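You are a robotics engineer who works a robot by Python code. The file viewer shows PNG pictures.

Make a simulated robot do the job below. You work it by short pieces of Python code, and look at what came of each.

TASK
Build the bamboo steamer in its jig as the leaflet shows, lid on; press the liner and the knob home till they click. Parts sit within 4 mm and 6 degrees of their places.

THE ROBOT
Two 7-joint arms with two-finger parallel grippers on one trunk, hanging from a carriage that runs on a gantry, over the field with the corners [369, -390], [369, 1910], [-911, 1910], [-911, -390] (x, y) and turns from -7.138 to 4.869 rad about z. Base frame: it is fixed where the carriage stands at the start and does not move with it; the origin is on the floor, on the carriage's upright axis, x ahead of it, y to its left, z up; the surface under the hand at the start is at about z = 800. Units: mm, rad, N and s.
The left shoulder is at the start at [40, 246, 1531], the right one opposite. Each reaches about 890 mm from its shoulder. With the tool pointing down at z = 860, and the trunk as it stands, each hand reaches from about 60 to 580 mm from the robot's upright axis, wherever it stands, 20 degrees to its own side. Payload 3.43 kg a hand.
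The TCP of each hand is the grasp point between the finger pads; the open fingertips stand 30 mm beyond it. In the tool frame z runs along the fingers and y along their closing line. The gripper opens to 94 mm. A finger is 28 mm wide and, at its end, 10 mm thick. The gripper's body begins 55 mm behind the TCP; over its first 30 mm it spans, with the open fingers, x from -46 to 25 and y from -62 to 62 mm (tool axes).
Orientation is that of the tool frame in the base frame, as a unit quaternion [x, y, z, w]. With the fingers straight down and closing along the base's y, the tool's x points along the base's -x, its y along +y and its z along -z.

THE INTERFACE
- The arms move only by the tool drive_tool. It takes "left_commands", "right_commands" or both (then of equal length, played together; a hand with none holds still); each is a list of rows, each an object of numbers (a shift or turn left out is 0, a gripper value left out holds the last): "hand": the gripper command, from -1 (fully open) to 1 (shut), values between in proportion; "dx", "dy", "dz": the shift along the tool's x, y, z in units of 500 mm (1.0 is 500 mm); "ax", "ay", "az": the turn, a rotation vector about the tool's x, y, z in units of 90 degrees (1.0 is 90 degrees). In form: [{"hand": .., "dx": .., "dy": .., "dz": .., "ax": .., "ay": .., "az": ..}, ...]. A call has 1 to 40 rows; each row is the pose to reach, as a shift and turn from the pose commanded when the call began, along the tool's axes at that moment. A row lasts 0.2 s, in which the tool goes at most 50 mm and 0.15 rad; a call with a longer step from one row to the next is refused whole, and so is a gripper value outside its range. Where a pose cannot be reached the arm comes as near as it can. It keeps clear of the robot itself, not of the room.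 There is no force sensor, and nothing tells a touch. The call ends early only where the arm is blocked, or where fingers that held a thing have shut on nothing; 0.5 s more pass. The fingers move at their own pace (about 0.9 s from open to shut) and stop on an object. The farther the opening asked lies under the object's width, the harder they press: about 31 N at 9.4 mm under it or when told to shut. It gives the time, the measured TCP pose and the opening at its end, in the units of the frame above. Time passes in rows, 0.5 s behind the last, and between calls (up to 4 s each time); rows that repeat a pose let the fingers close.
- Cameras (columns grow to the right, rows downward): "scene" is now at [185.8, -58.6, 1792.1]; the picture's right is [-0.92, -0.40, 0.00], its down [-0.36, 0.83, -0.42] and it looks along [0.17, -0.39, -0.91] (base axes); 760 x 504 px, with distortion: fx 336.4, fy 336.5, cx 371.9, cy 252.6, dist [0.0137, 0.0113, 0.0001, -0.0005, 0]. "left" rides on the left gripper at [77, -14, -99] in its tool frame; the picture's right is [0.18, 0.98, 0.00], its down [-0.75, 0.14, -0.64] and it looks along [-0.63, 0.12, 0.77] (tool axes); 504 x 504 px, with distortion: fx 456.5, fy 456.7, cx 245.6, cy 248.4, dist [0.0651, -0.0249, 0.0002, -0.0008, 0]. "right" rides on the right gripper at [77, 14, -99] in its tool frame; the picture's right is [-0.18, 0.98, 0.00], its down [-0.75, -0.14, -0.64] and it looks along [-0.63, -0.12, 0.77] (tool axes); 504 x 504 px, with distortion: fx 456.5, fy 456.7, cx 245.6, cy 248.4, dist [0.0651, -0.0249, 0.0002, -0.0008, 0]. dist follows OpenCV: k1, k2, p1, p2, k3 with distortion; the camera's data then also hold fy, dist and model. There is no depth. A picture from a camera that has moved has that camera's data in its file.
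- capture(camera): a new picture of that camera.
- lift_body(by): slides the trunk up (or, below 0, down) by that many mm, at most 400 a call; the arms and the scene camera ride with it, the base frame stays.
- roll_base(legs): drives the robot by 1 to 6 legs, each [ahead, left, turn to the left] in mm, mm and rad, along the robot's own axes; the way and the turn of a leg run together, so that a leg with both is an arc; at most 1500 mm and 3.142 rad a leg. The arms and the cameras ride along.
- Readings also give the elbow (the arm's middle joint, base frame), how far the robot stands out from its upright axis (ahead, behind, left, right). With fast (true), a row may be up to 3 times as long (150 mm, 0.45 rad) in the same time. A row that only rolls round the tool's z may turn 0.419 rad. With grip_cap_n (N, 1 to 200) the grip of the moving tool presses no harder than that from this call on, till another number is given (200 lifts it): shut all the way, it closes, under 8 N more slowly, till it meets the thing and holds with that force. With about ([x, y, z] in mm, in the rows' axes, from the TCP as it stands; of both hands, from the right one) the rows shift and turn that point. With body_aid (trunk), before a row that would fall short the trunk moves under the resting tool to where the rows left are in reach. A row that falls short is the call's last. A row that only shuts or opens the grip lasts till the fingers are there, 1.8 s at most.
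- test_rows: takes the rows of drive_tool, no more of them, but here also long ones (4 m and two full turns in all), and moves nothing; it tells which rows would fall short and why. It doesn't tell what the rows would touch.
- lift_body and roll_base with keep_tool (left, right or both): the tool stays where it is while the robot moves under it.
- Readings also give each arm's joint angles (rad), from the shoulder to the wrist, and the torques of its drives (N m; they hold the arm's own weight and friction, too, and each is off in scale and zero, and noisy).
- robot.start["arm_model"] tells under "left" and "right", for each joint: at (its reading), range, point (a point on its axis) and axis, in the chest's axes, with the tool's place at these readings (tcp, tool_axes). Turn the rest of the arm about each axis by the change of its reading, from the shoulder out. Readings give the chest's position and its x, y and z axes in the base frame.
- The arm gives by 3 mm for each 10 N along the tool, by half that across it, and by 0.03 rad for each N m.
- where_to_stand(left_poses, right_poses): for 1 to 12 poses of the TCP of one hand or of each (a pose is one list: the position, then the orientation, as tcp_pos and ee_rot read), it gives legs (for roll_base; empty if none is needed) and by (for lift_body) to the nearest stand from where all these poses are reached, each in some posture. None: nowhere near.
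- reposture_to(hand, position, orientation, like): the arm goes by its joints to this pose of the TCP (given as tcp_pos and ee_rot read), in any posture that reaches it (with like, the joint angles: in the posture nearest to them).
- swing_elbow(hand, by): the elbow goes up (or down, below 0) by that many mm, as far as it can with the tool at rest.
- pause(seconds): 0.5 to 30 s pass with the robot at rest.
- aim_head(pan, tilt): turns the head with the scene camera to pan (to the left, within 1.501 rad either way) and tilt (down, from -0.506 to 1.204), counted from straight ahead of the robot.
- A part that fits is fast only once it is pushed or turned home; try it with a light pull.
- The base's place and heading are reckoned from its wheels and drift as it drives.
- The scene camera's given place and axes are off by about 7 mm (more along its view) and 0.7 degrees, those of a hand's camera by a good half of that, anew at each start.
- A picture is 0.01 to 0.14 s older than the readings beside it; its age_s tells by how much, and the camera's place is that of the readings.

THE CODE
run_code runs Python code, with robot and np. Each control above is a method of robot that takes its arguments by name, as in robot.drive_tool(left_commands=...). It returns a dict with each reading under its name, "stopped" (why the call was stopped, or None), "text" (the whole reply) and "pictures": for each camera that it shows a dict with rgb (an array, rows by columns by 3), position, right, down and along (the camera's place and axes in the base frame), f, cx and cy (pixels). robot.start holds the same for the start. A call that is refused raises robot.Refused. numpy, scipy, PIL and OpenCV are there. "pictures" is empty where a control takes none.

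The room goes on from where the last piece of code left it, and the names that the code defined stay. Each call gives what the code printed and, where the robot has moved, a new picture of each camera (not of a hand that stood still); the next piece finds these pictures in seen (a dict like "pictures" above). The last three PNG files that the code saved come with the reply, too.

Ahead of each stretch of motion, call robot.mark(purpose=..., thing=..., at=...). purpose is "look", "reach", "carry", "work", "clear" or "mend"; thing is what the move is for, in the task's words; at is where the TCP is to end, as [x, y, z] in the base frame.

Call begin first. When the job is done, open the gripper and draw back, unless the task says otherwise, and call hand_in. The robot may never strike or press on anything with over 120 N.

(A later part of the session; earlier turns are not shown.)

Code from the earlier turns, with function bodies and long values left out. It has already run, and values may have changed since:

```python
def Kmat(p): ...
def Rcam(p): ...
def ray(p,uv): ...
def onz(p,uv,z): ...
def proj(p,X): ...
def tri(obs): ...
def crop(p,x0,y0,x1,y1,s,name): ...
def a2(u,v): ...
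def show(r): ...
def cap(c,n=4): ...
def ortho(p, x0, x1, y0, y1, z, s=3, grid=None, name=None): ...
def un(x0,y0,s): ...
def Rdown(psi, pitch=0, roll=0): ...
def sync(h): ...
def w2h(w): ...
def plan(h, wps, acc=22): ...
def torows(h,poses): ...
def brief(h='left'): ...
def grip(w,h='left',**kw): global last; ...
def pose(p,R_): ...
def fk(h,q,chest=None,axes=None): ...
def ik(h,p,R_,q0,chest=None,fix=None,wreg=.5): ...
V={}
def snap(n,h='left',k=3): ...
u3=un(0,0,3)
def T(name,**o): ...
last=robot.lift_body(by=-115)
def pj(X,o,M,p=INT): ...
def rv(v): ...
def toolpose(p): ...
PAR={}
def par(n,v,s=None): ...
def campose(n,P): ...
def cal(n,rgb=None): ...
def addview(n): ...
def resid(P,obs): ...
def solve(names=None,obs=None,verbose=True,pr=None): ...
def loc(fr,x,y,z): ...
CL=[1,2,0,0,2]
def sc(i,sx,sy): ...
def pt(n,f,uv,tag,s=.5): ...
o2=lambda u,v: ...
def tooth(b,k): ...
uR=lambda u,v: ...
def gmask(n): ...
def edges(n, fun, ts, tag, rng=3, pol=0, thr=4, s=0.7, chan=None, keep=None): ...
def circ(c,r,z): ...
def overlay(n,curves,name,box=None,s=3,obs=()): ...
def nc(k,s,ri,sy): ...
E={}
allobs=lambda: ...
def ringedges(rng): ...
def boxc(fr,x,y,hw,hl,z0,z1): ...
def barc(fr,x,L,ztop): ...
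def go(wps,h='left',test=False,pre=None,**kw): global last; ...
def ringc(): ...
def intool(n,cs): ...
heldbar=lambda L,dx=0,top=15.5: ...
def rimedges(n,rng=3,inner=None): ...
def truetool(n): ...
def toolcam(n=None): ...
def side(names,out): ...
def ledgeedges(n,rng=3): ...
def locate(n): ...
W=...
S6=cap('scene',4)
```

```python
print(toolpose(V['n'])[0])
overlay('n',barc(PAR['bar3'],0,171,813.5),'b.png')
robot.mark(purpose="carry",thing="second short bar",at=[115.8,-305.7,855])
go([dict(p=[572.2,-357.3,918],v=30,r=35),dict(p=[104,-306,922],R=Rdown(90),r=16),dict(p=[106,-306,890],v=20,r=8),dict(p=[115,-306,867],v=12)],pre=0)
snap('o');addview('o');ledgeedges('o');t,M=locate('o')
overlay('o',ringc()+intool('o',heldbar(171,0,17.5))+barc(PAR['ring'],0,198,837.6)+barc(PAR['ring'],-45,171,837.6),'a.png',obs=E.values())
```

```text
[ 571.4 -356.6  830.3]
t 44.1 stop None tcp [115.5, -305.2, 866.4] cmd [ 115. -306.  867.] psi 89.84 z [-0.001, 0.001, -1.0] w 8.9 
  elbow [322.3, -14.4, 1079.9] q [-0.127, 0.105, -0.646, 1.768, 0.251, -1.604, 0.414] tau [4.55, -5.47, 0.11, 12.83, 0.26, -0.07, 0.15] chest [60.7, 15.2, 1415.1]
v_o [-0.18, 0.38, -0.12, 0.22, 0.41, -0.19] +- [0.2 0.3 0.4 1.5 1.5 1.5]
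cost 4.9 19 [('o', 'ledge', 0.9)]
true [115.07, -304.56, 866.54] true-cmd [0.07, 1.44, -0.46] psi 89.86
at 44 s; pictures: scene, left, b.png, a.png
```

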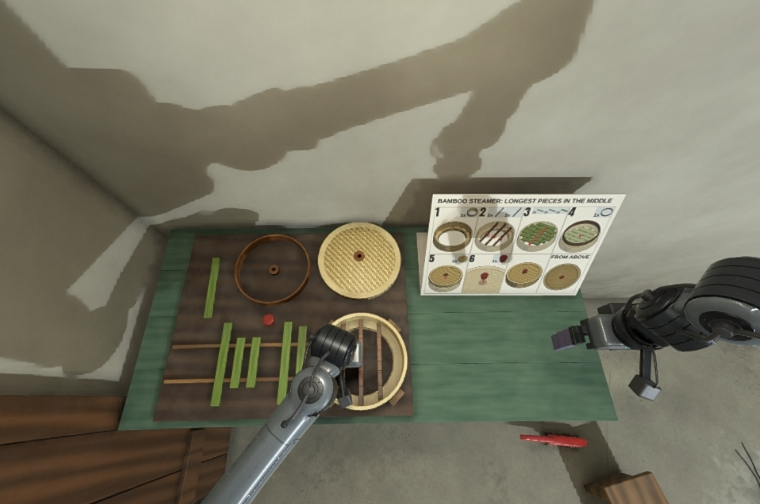

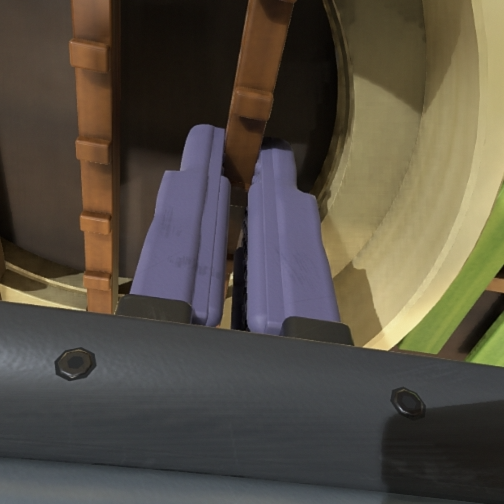

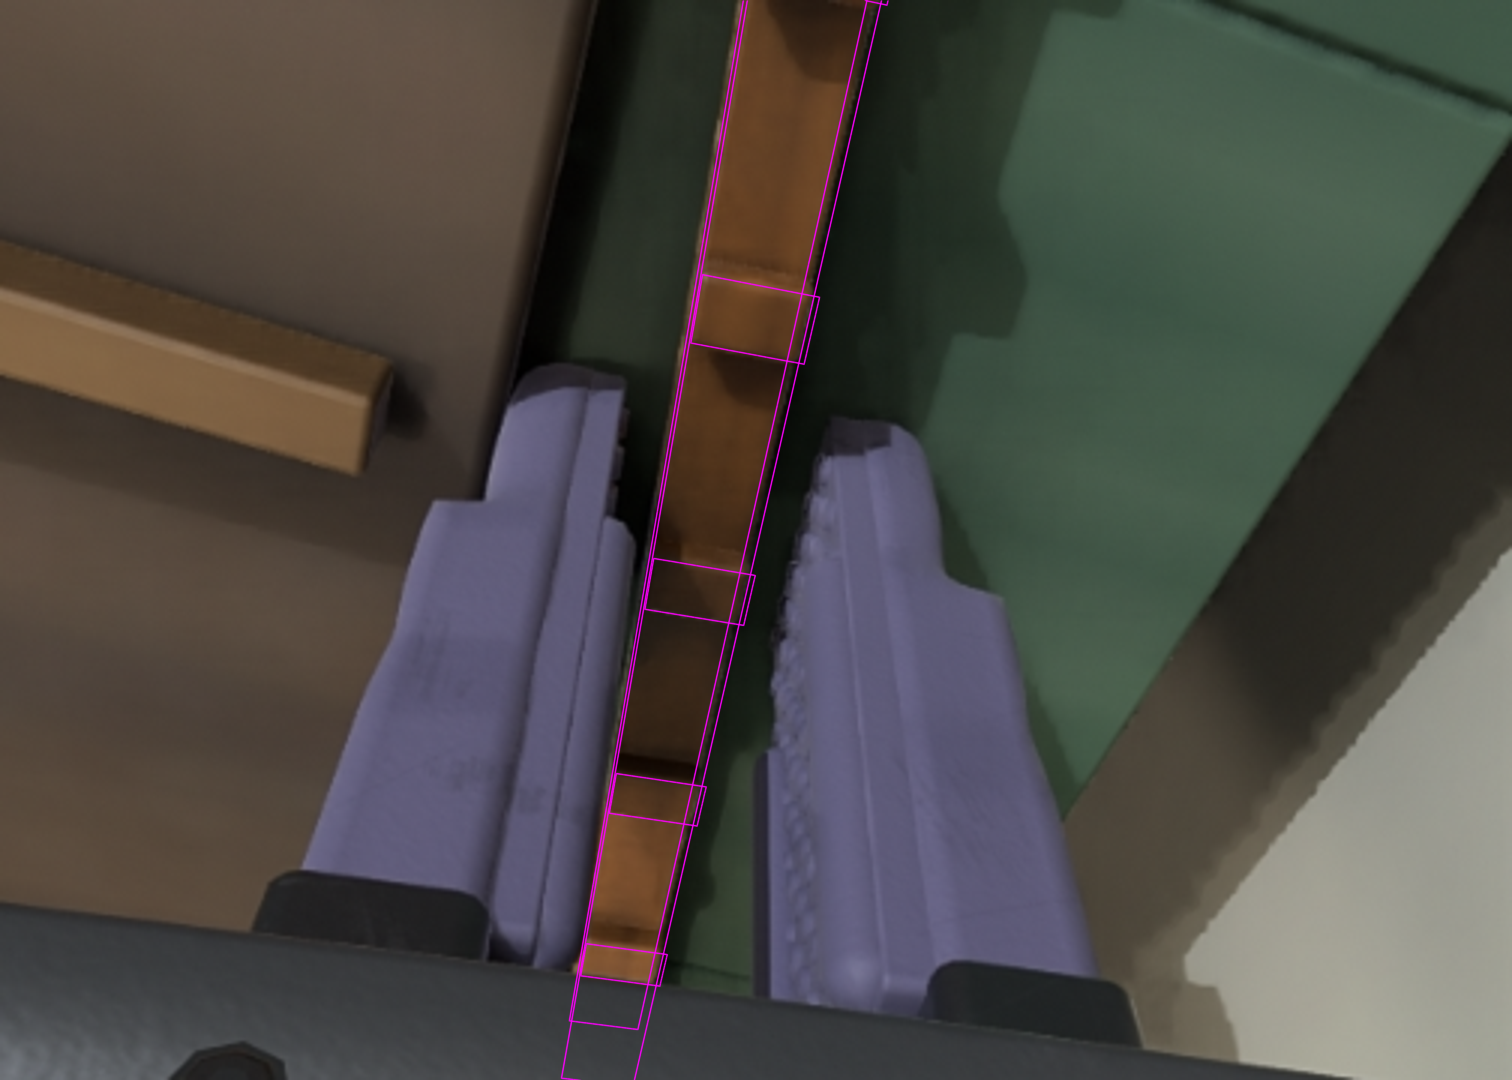

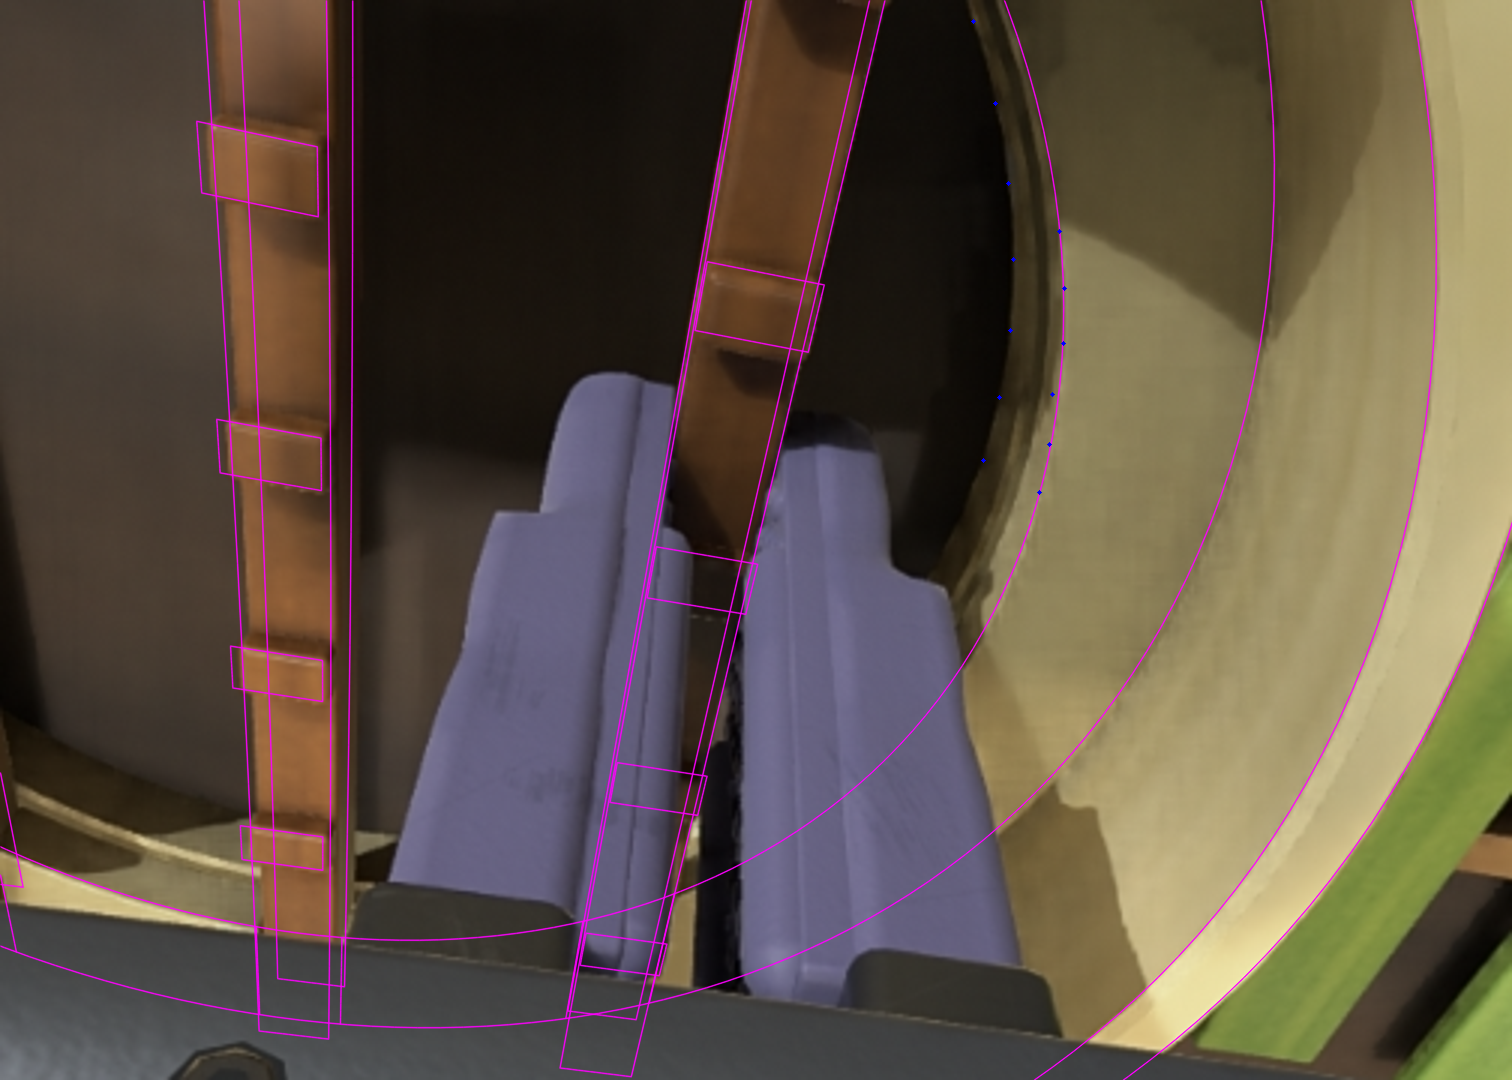

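```python
go([dict(p=[115.5,-306.9,863],v=5,r=2),dict(p=[115.5,-306.9,854.3],v=6)])
snap('p');addview('p');ledgeedges('p');t,M=locate('p')
overlay('p',ringc()+barc(PAR['ring'],0,198,837.6)+barc(PAR['ring'],45,171,837.6),'a.png',obs=E.values())
# reach checks for slats
for psi in (0,180):
    go([dict(p=[115,-306,920]),dict(p=[257,-308,900]),dict(p=[257,-308,850]),dict(p=[257,-308,920]),dict(p=[70,-305,920],R=Rdown(90+(psi-90)*.999)),dict(p=[70,-236,865]),dict(p=[70,-376,865])],test=True)
```

```text
t 45.0 stop None tcp [116.2, -305.7, 855.0] cmd [ 115.5 -306.9  854.3] psi 89.84 z [-0.003, 0.0, -1.0] w 8.9 
  elbow [316.5, -10.4, 1076.2] q [-0.129, 0.093, -0.634, 1.731, 0.248, -1.574, 0.403] tau [3.33, -5.17, -0.1, 12.99, 0.17, 0.19, 0.16] chest [60.7, 15.1, 1415.1]
v_p [-0.04, 0.36, -0.08, 0.16, 0.27, -0.18] +- [0.2 0.3 0.4 1.5 1.5 1.5]
cost 1.6 19 []
true [115.59, -305.54, 855.13] true-cmd [0.09, 1.36, 0.83] psi 89.88
26 every row is in reach
26 every row is in reach
at 45 s; pictures: scene, left, a.png
```

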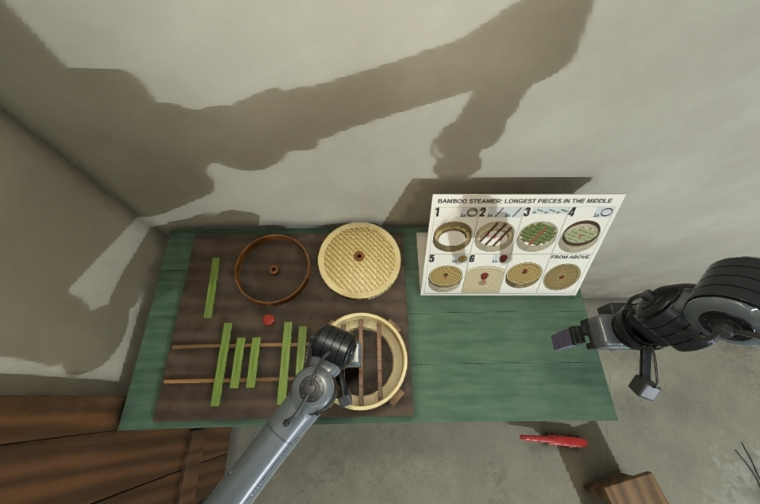

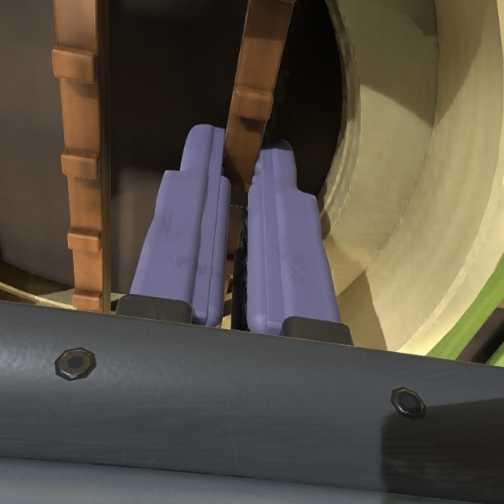

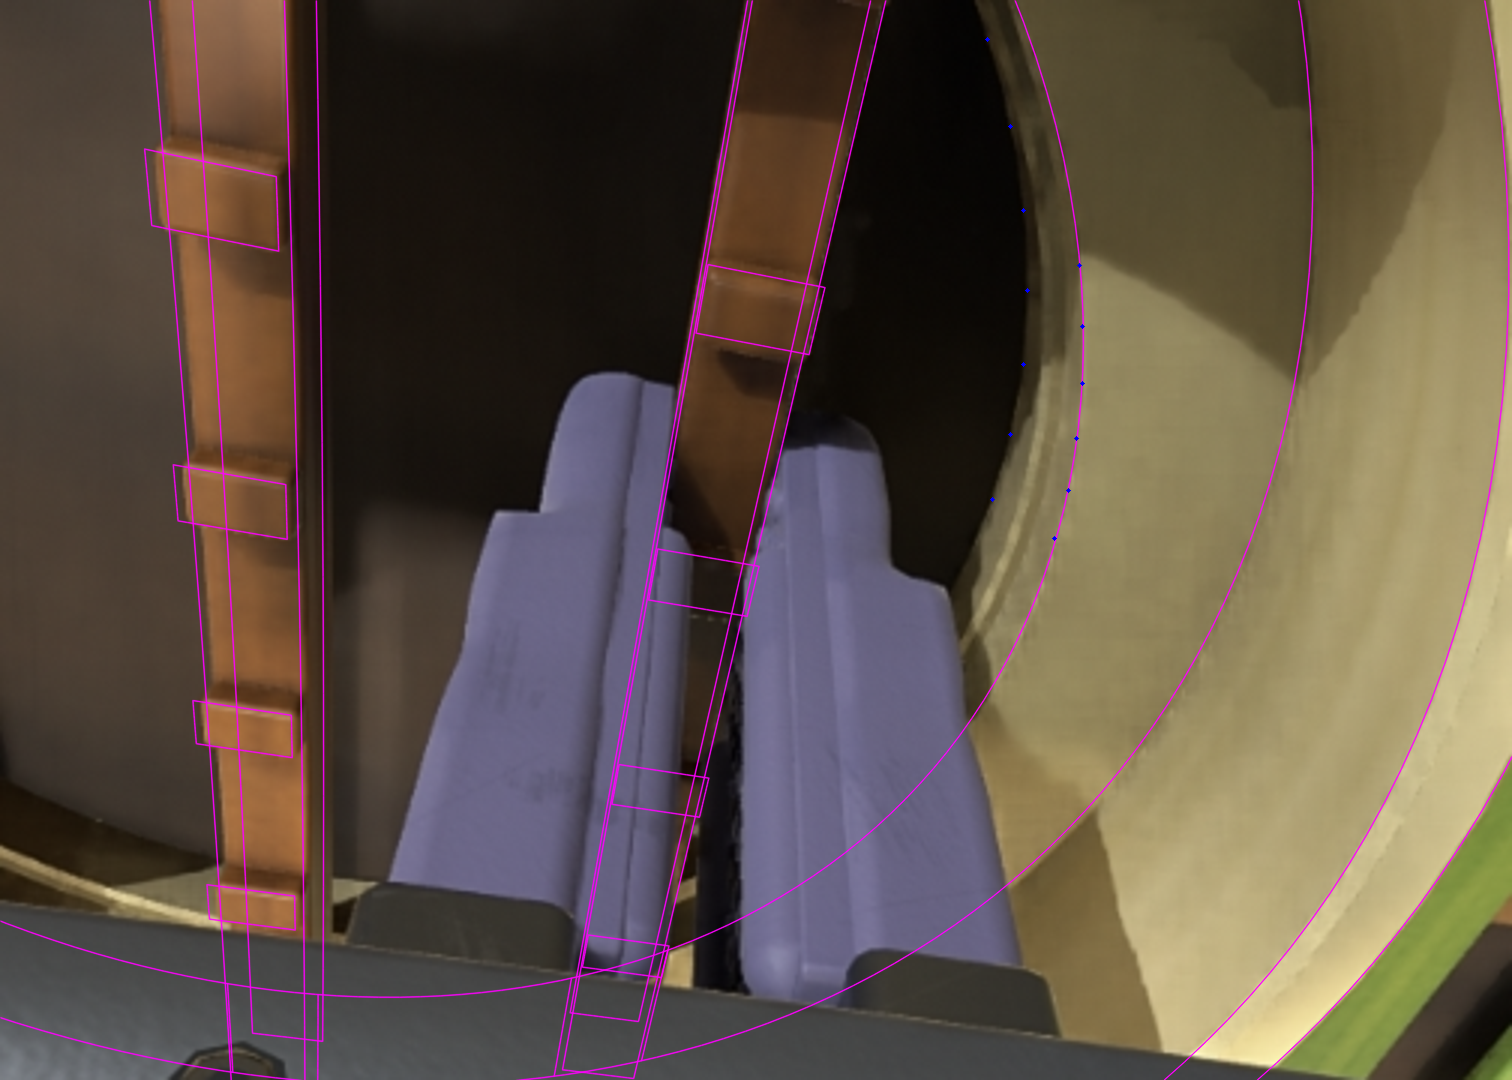

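```python
def onplane(p,uv,ax,val):
    d=ray(p,uv);o=p['position'];return o+d*((val-o[ax])/d[:,ax])[:,None]
tc=toolcam()
print(onplane(tc,[u3(*q) for q in[(586,371),(480,372),(445,490),(385,493),(352,600),(300,720),(232,860),(182,905)]],0,14)+[0,13.5,0])
print(onplane(tc,[u3(*q) for q in[(868,426),(955,450),(989,583),(1043,603),(1085,770),(1160,985)]],0,14)-[0,13.5,0])
robot.mark(purpose="clear",thing="second short bar",at=[115.5,-306.9,925])
grip(22)
robot.mark(purpose="reach",thing="long slat",at=[257.3,-309,851.5])
go([dict(p=[115.5,-306.9,922],v=35,r=22),dict(p=[257.3,-309.3,915],w=28,r=25),dict(p=[257.3,-309.3,862],v=20)])
snap('q');addview('q')
def slatc(fr,x,L,zt,th=3): return boxc(fr,x,0,10,L/2,zt-th,zt)
overlay('q',sum([slatc(PAR['rack'],PAR['sx'][i],PAR['sL'][CL[i]],823.5) for i in range(5)],[]),'a.png')
crop(V['q'],0,0,504,360,3,'b.png')
```

```text
[[ 14.   -0.6  29. ]
 [ 14.  -10.2  24.6]
 [ 14.   -9.7   2.7]
 [ 14.  -14.1   0.7]
 [ 14.  -13.4 -14.4]
 [ 14.  -13.7 -28.1]
 [ 14.  -14.2 -40.9]
 [ 14.  -15.8 -44.7]]
[[ 14.    0.5  28.5]
 [ 14.    9.2  26.7]
 [ 14.    9.5   2.9]
 [ 14.   14.    1.2]
 [ 14.   13.5 -20.6]
 [ 14.   14.4 -40.6]]
t 45.9 stop None tcp [116.3, -305.6, 854.9] cmd [ 115.5 -306.9  854.3] psi 89.84 z [-0.003, 0.0, -1.0] w 22.2 
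  elbow [316.5, -10.4, 1076.2] q [-0.129, 0.093, -0.634, 1.731, 0.246, -1.574, 0.403] tau [4.1, -5.93, -0.31, 12.45, 0.05, -0.04, 0.05] chest [60.7, 15.2, 1415.0]
t 48.2 stop None tcp [256.5, -310.0, 864.6] cmd [ 257.3 -309.3  862. ] psi 89.84 z [0.0, 0.003, -1.0] w 28.3 
  elbow [320.5, 43.0, 1083.5] q [-0.304, 0.066, -0.209, 1.887, 0.223, -1.578, 0.007] tau [2.7, -1.2, -0.23, 13.48, 0.17, 0.01, 0.13] chest [60.6, 15.2, 1415.1]
at 48 s; pictures: scene, left, a.png, b.png
```

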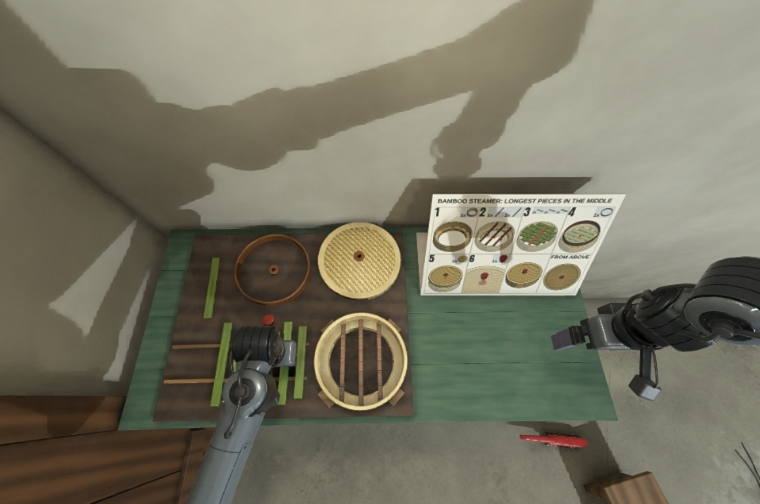

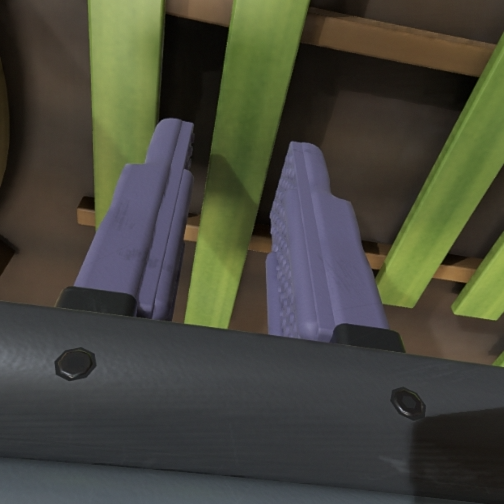

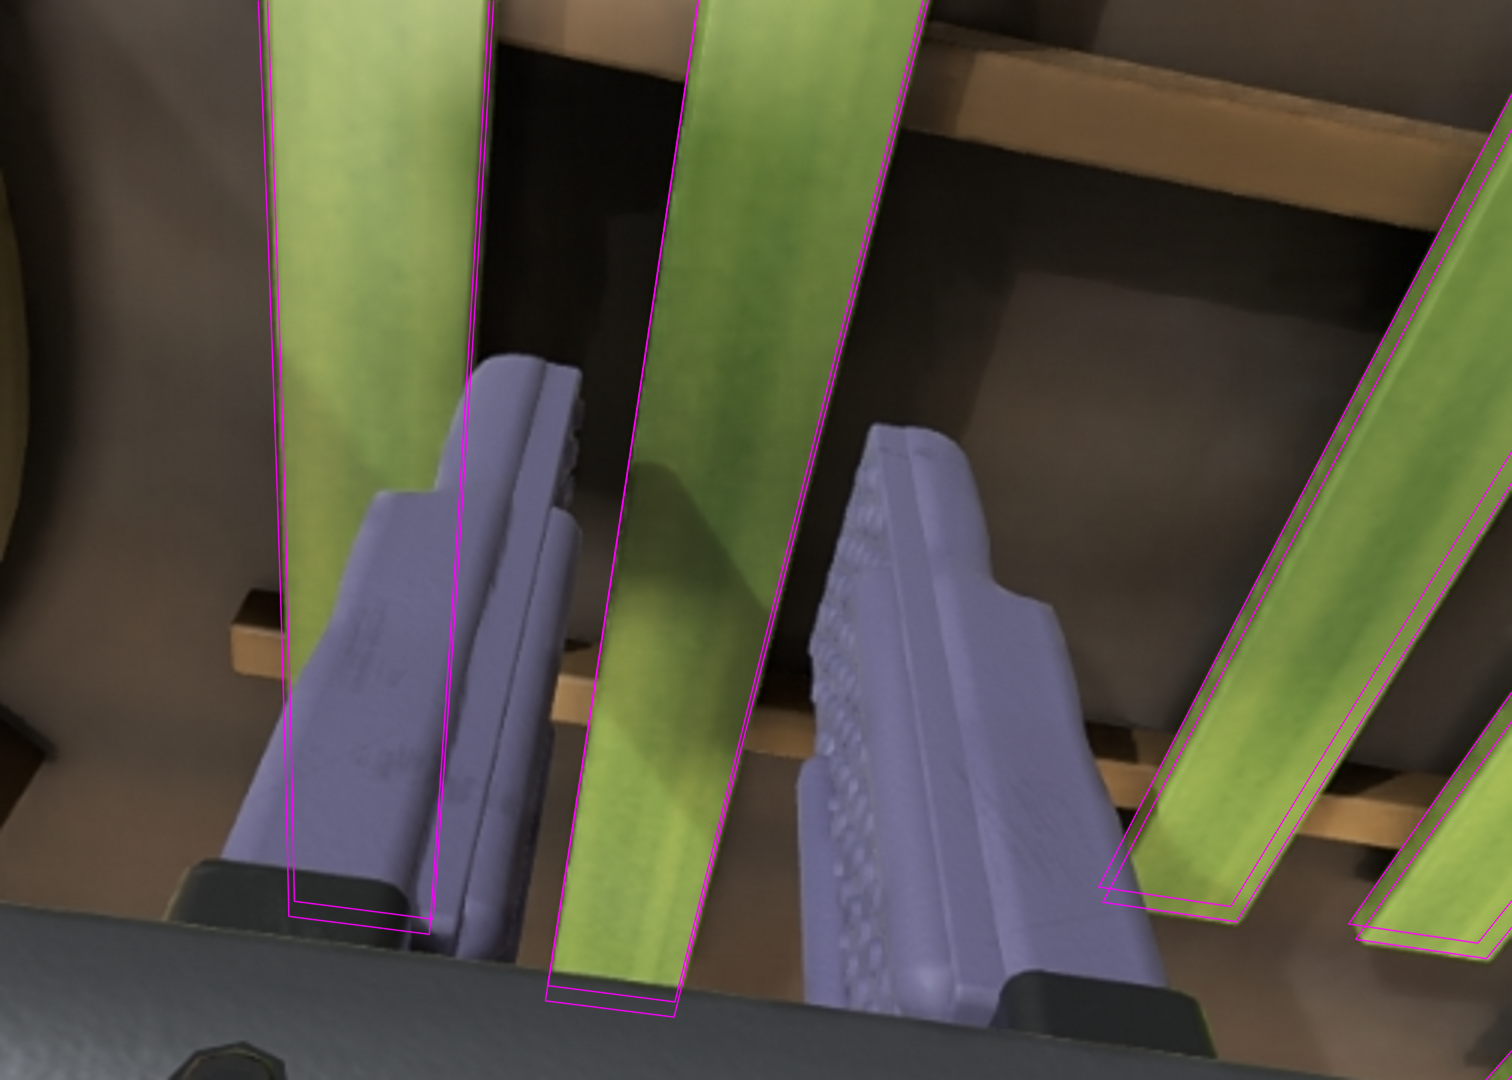

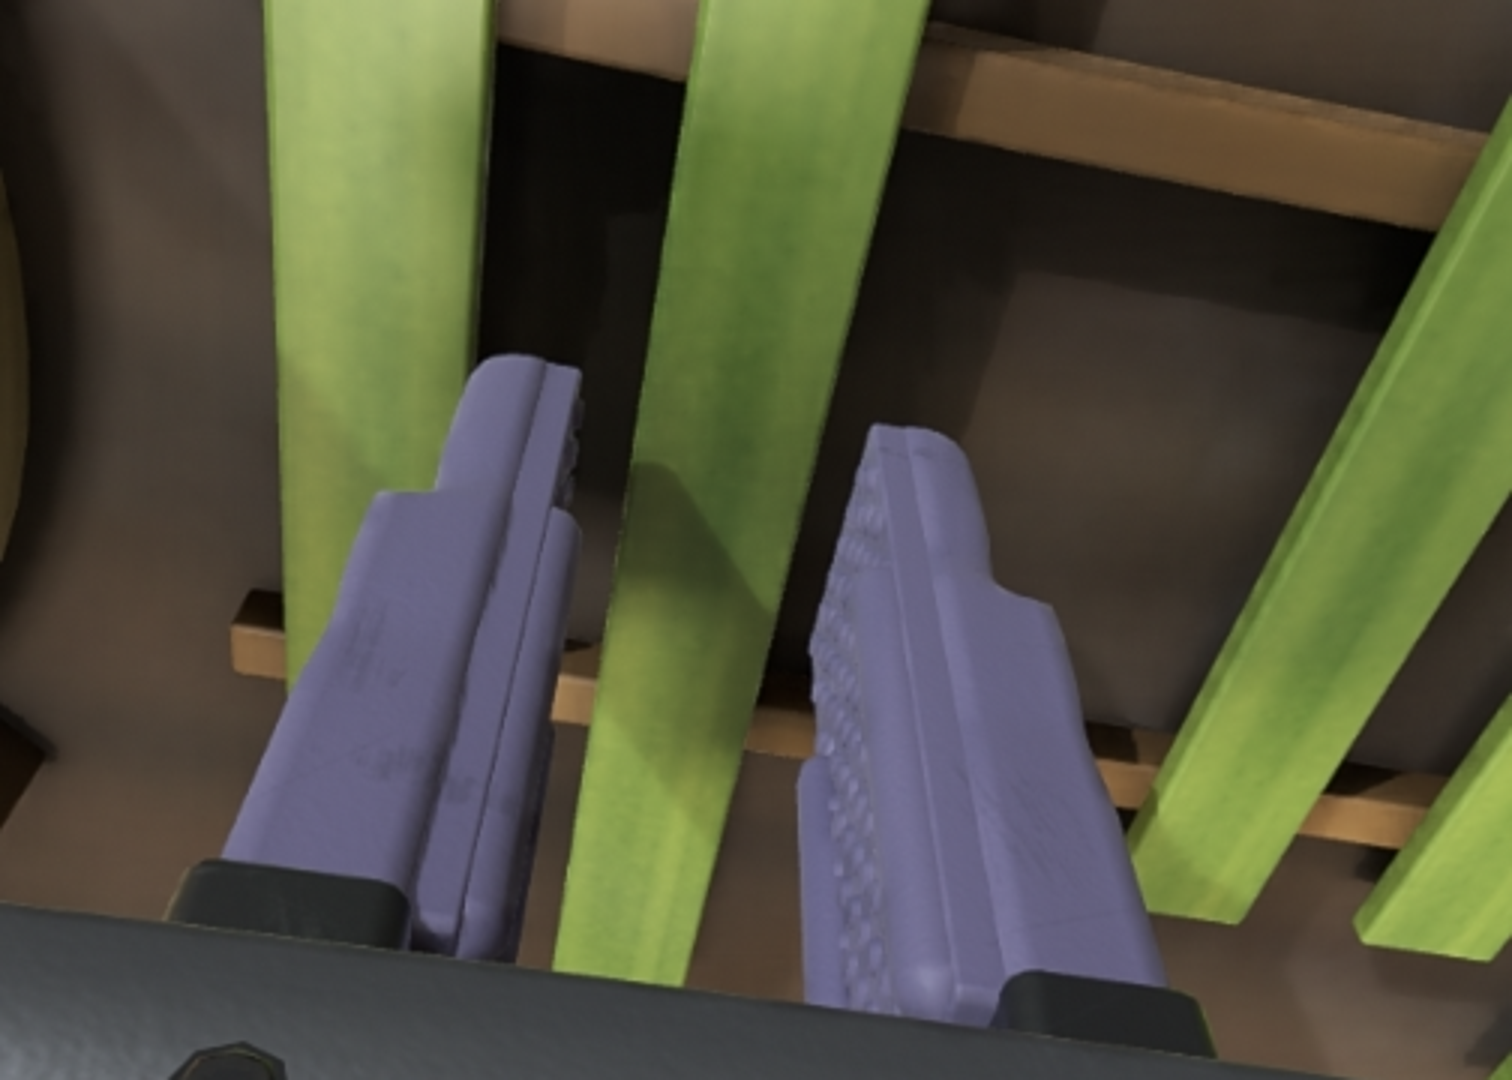

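```python
par('sth',3,1)
def lineobs(n,fr,x,hw,y0,y1,zt,th,tag,rng=3,step=8,chan=(-.3,1,-.7),thr=4):
    # both long edges of a strip in frame fr(P); x,hw,zt,th are functions of P
    o=campose(n,PAR)[0];F=fr(PAR);a=np.radians(F[2]);ox=(o[0]-F[0])*np.cos(a)+(o[1]-F[1])*np.sin(a);out=[]
    for s in(-1,1):
        vis=(ox-(x(PAR)+s*hw(PAR)))*s>0
        f=(lambda s,vis:lambda P,t:loc(fr(P),x(P)+s*hw(P),t,zt(P)-vis*th(P)))(s,vis)
        out.append(edges(n,f,np.arange(y0,y1,step),tag,rng,-s,thr=thr,chan=chan))
    return out
def rackedges(n,ids,rng=3):
    for i in ids:
        L=PAR['sL'][CL[i]]
        a,b=lineobs(n,lambda P:P['rack'],(lambda i:lambda P:P['sx'][i])(i),lambda P:P['sw'][0]/2,-L/2+4,L/2-3,lambda P:P['sz'][0],lambda P:P['sth'][0],'s%d'%i,rng,chan=(0,1,0))
        E[n+'s%da'%i]=a;E[n+'s%db'%i]=b
        E[n+'s%de'%i]=edges(n,(lambda i:lambda P,t:loc(P['rack'],P['sx'][i]+t,-P['sL'][CL[i]]/2,P['sz'][0]))(i),np.arange(-6,7,3),'end',rng,-1,chan=(0,1,0))
rackedges('q',range(5));t,M=locate('q')
rackedges('c',range(5));rackedges('b',range(5))
solve(None,allobs(),pr=['mount','ring','rz','rack','sx','sz','sw','sth','bz','sL','v_q'])
t,M=truetool('q');print(t,toolpose(V['q'])[0])
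crop(V['q'],380,150,504,330,7,'b.png');crop(V['c'],305,25,360,55,14,'c.png');side(['b.png','c.png'],'a.png')
```

```text
v_q [-0.23, 0.59, -0.39, 1.4, -0.5, -0.21] +- [0.1 0.2 0.1 1.4 1.3 0.9]
cost 35.7 71 [('q', 's0', 1.9), ('q', 's1', 0.9), ('q', 's2', 1.7)]
true [255.77, -309.67, 863.58] true-cmd [-1.53, -0.37, 1.58] psi 89.89
mount [-3.21, 4.45, 2.86, 6.91, -0.35, -6.94] +- [0.4 0.3 0.6 1.  1.4 1.1]
rack [350.0, -309.11, 0.18] +- [0.  0.5 0.1]
sx [-130.42, -92.35, -16.58, 21.41, 59.37, 139.48, 174.39] +- [0.3 0.3 0.3 0.3 0.3 0.3 0.3]
sL [116.86, 168.48, 191.64] +- [0.3 0.4 0.3]
sw [19.88] +- [0.1]
sz [823.02, 813.19] +- [0.7 1.1]
bz [834.52, 813.61] +- [0.7 0.8]
ring [70.8, -306.04, -0.01] +- [0.3 0.5 0.1]
rz [869.15, 830.11, 810.38] +- [0.7 0.8 0.8]
v_q [0.1, 0.93, 0.29, 1.37, -1.5, -0.19] +- [0.2 0.3 0.3 1.4 1.4 1. ]
sth [1.59] +- [0.3]
cost 187.7 977 [('c', 's3 -1 1', 0.8), ('c', 's2 -1 1', 0.9), ('b', 's0 1 1', 0.8), ('d', 'b7 n', 0.8), ('e', 'b7 n', 0.9), ('b', 'n1 1 2', 0.8), ('g', 'n', 0.8), ('g', 'n', 1.2), ('h', 'n', 1.6), ('h', 'n', 1.7), ('k', 'in', 1.9), ('o', 'ledge', 0.9), ('q', 's0', 1.9), ('q', 's2', 3.1), ('c', 's0', 0.8), ('c', 's0', 0.9), ('c', 's1', 0.9), ('b', 's1', 1.5)]
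[ 256.1 -309.3  864.3] [ 256.  -310.3  864. ]
at 48 s; pictures: a.png
```

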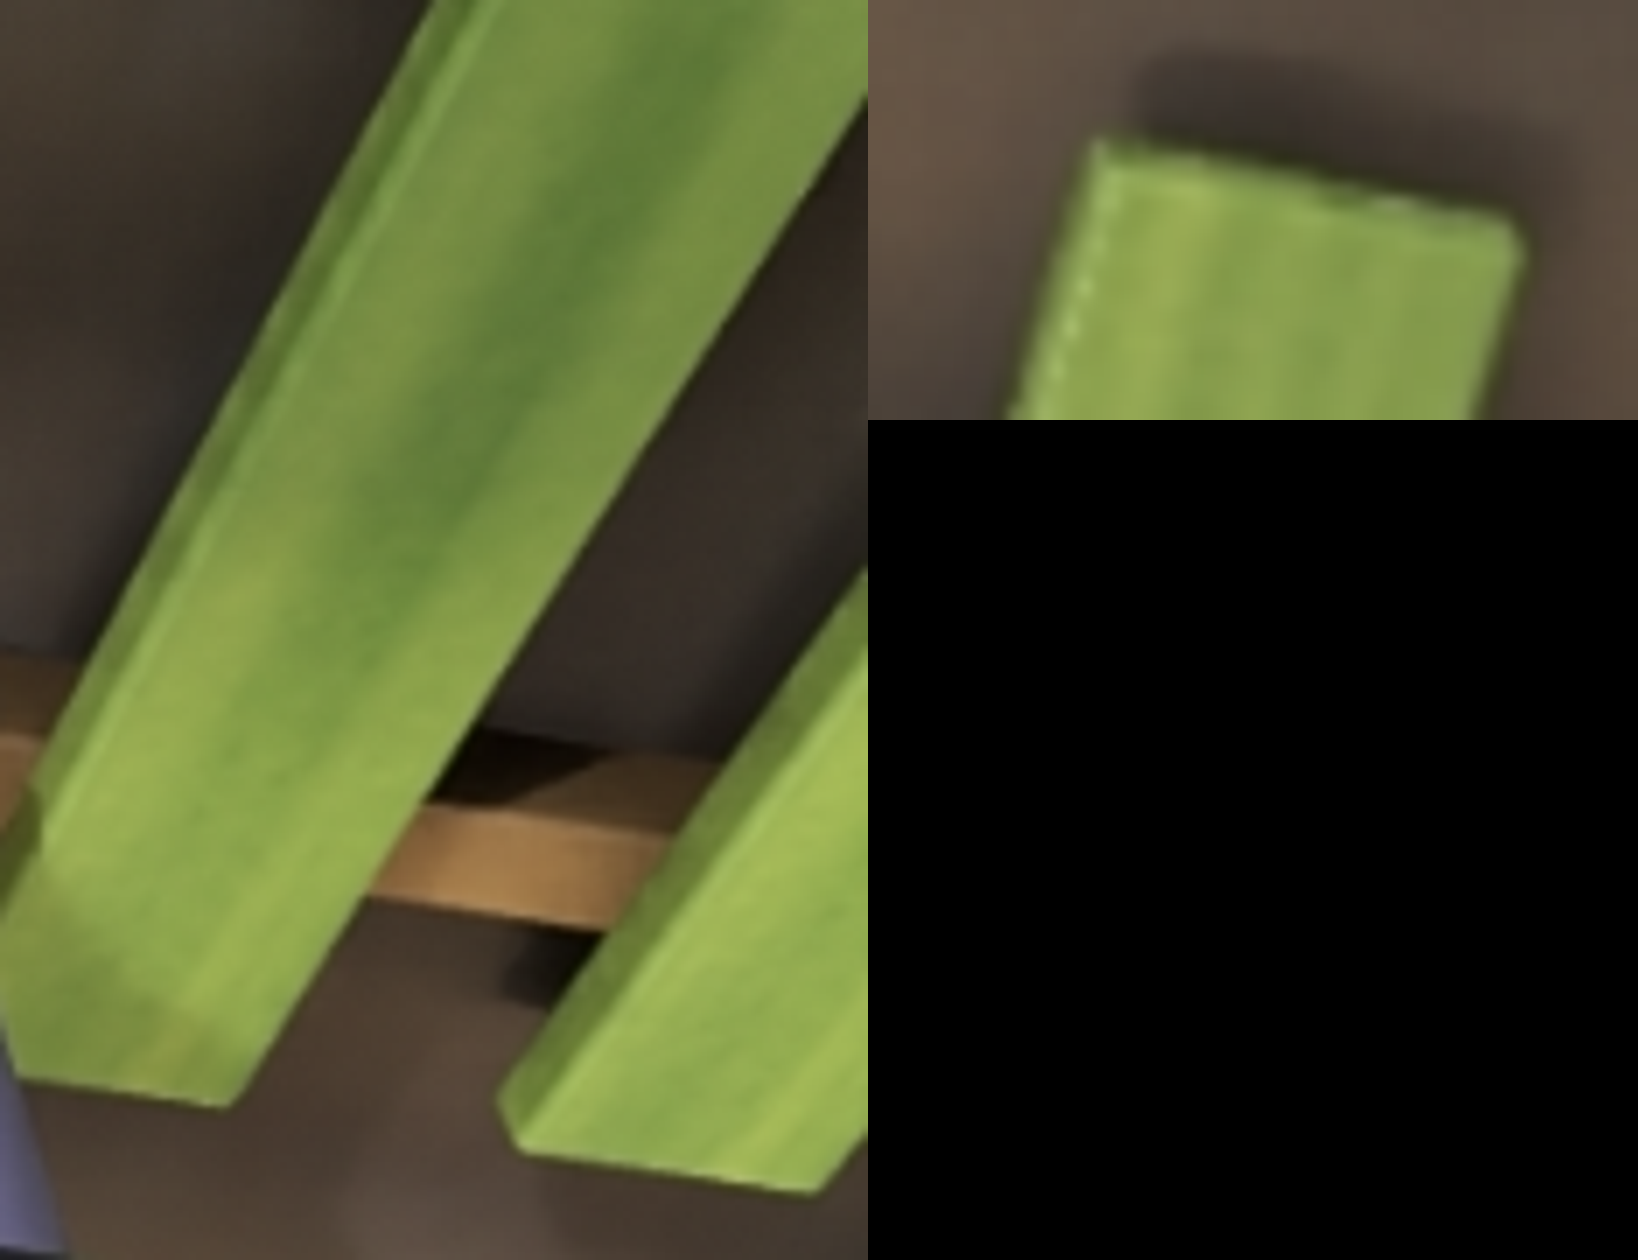

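```python
par('sth',3.7,.1)
def lineobs(n,fr,x,hw,y0,y1,zt,th,tag,rng=3,step=8,chan=(-.3,1,-.7),thr=4):
    o=campose(n,PAR)[0];F=fr(PAR);a=np.radians(F[2]);ox=(o[0]-F[0])*np.cos(a)+(o[1]-F[1])*np.sin(a);out=[]
    for s in(-1,1):
        vis=(ox-(x(PAR)+s*hw(PAR)))*s>4
        f=(lambda s:lambda P,t:loc(fr(P),x(P)+s*hw(P),t,zt(P)))(s)
        out.append(None if vis else edges(n,f,np.arange(y0,y1,step),tag,rng,-s,thr=thr,chan=chan))
    return out
for n in 'qcb': rackedges(n,range(5))
solve(None,allobs(),pr=['mount','ring','rz','rack','sx','sz','sw','bz','sL','v_q'])
t,M=truetool('q');print(t)
go([dict(p=[258,-309.3,849.8],v=7)])
snap('r');addview('r');rackedges('r',range(5));t,M=locate('r')
def slatin(i,t,M): 
    c=((sc(i,0,0)(PAR)-t)@M)[0];print('slat top centre in tool',np.round(c,2).tolist());return c
slatin(1,t,M)
overlay('r',sum([slatc(PAR['rack'],PAR['sx'][i],PAR['sL'][CL[i]],PAR['sz'][0],4) for i in range(5)],[]),'a.png',obs=E.values())
```

```text
mount [-3.21, 4.78, 2.81, 8.79, -0.16, -6.14] +- [0.4 0.3 0.6 1.1 1.4 1.1]
rack [350.0, -308.91, 0.11] +- [0.  0.5 0.1]
sx [-130.86, -92.89, -16.95, 21.07, 59.02, 139.3, 174.23] +- [0.3 0.3 0.3 0.3 0.3 0.3 0.3]
sL [116.8, 168.36, 191.82] +- [0.3 0.4 0.3]
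sw [19.9] +- [0.1]
sz [823.15, 812.99] +- [0.7 1.1]
bz [834.45, 813.4] +- [0.7 0.8]
ring [70.83, -305.99, 0.02] +- [0.3 0.5 0.1]
rz [869.13, 830.03, 810.26] +- [0.7 0.8 0.8]
v_q [-0.36, 0.08, -0.61, 0.25, 0.7, -0.19] +- [0.2 0.3 0.3 1.5 1.4 1. ]
cost 99.5 860 [('c', 's2 -1 1', 0.7), ('d', 'b7 n', 0.8), ('e', 'b7 n', 0.9), ('b', 'n1 1 2', 0.8), ('g', 'n', 0.8), ('g', 'n', 1.1), ('h', 'n', 1.6), ('h', 'n', 1.7), ('k', 'in', 1.9), ('o', 'ledge', 0.9)]
[ 255.6 -310.2  863.4]
t 49.0 stop None tcp [257.7, -310.1, 850.0] cmd [ 258.  -309.3  849.8] psi 89.92 z [-0.003, 0.0, -1.0] w 28.3 
  elbow [316.1, 43.5, 1083.9] q [-0.305, 0.052, -0.195, 1.85, 0.218, -1.541, -0.003] tau [2.26, -0.86, -0.28, 13.5, 0.14, 0.15, 0.09] chest [60.8, 15.1, 1415.1]
v_r [0.14, -0.35, -0.1, -0.1, 0.22, -0.27] +- [0.1 0.3 0.1 1.4 1.2 0.9]
cost 5.6 53 []
true [257.56, -309.97, 850.7] true-cmd [-0.44, -0.67, 0.9] psi 89.86
slat top centre in tool [0.85, -0.38, 27.55]
at 49 s; pictures: scene, left, a.png
```

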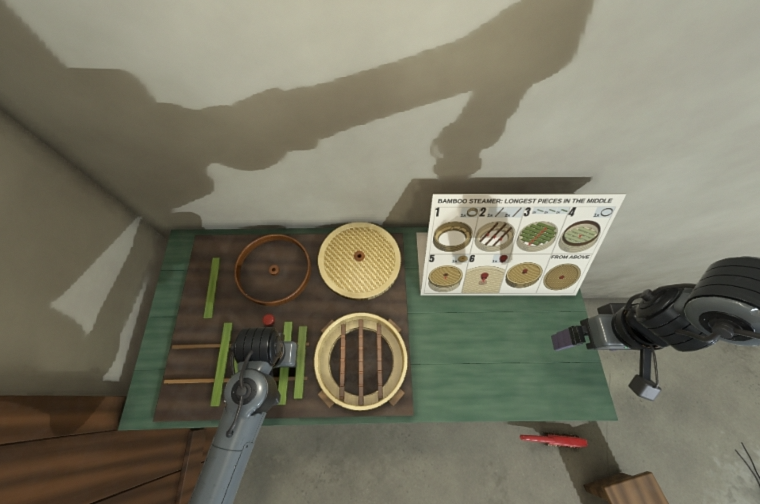

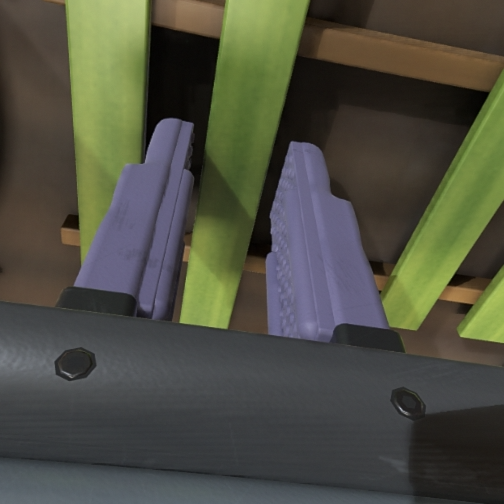

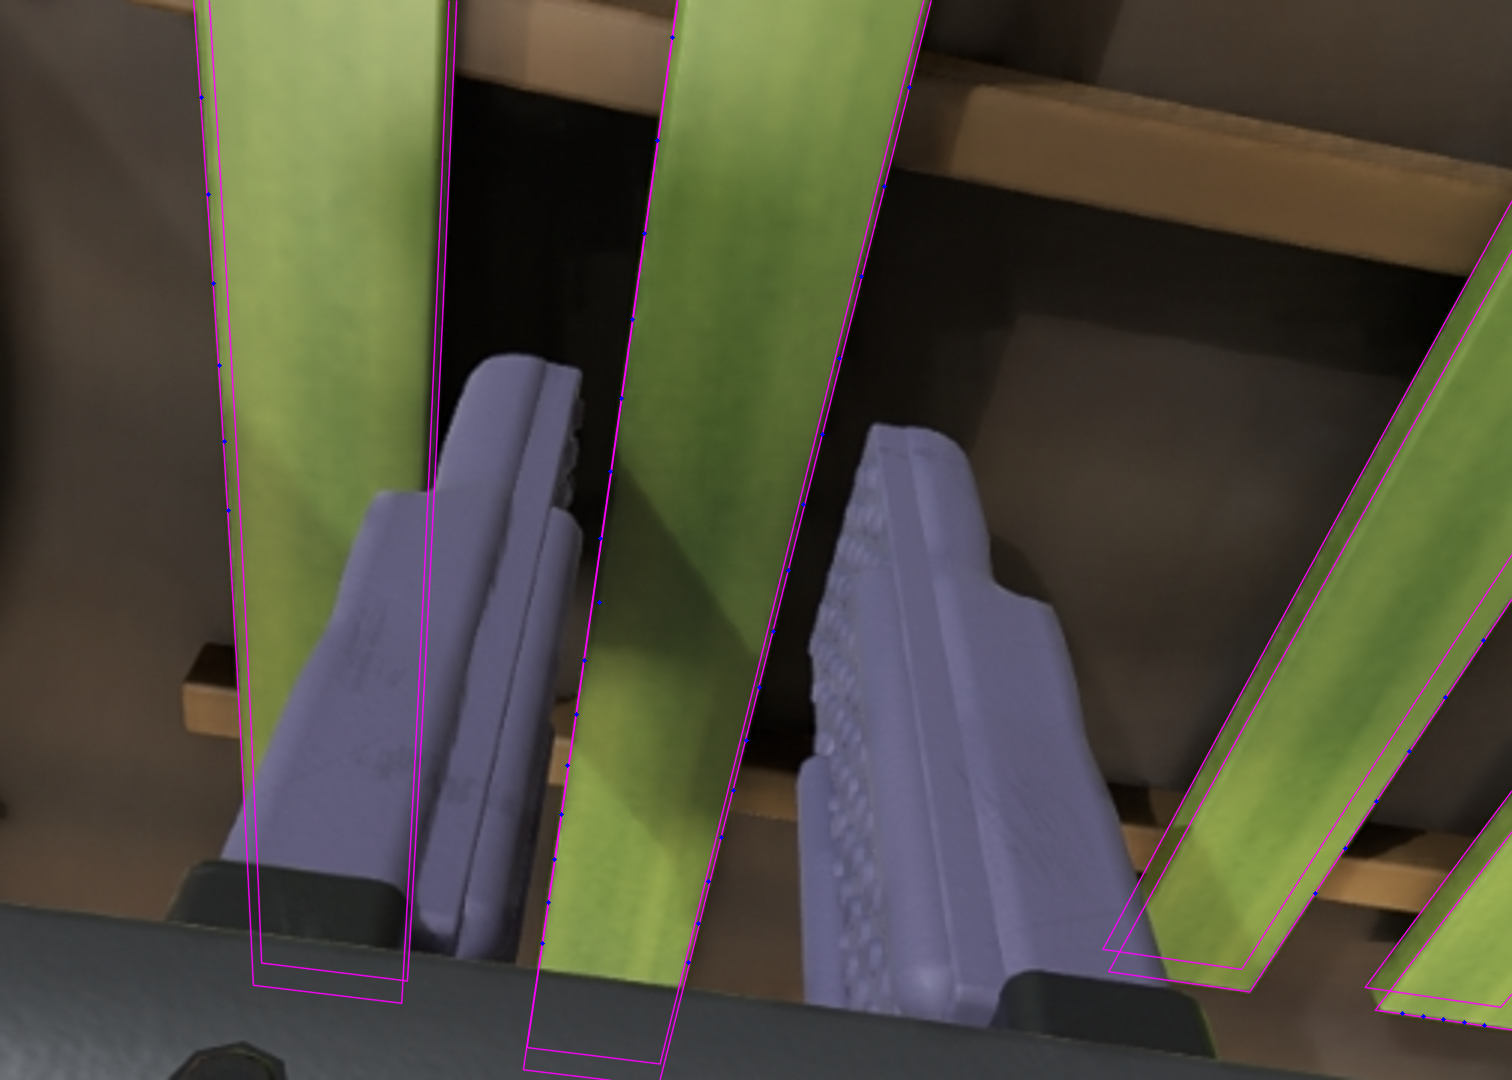

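```python
go([dict(p=[257.8,-309,848.8],v=7)])
snap('r2');addview('r2');rackedges('r2',range(5));t,M=locate('r2');c_in=slatin(1,t,M)
grip(0,grip_cap_n=15)
snap('r3');addview('r3')
heldslat=lambda L,dx=0,top=26.5,dy=0:[np.c_[c[:,1]+dx,c[:,0]+dy,-c[:,2]] for c in slatc([0,0,0],0,L,-top,4)]
overlay('r3',intool('r3',heldslat(191.8,c_in[0],c_in[2])),'a.png')
```

```text
t 49.5 stop None tcp [256.8, -307.7, 848.9] cmd [ 257.8 -309.   848.8] psi 89.92 z [-0.003, 0.0, -1.0] w 28.3 
  elbow [318.2, 43.9, 1081.4] q [-0.305, 0.052, -0.197, 1.848, 0.218, -1.538, -0.003] tau [2.4, -2.33, -0.07, 12.69, 0.08, 0.07, 0.05] chest [60.7, 15.2, 1415.1]
v_r2 [0.17, -0.96, -0.26, -0.36, 0.34, -0.88] +- [0.1 0.3 0.1 1.4 1.3 0.9]
cost 14.9 53 [('r2', 's0', 1.3)]
true [257.04, -308.93, 849.53] true-cmd [-0.76, 0.07, 0.73] psi 89.85
slat top centre in tool [-0.17, 0.14, 26.38]
t 50.5 stop None tcp [256.7, -307.8, 848.8] cmd [ 257.8 -309.   848.8] psi 89.92 z [-0.003, 0.0, -1.0] w 19.2 
  elbow [317.4, 44.4, 1084.0] q [-0.305, 0.052, -0.197, 1.848, 0.218, -1.538, -0.003] tau [2.59, -1.62, 0.59, 13.1, 0.21, 0.0, 0.08] chest [60.7, 15.2, 1415.1]
at 51 s; pictures: scene, left, a.png
```

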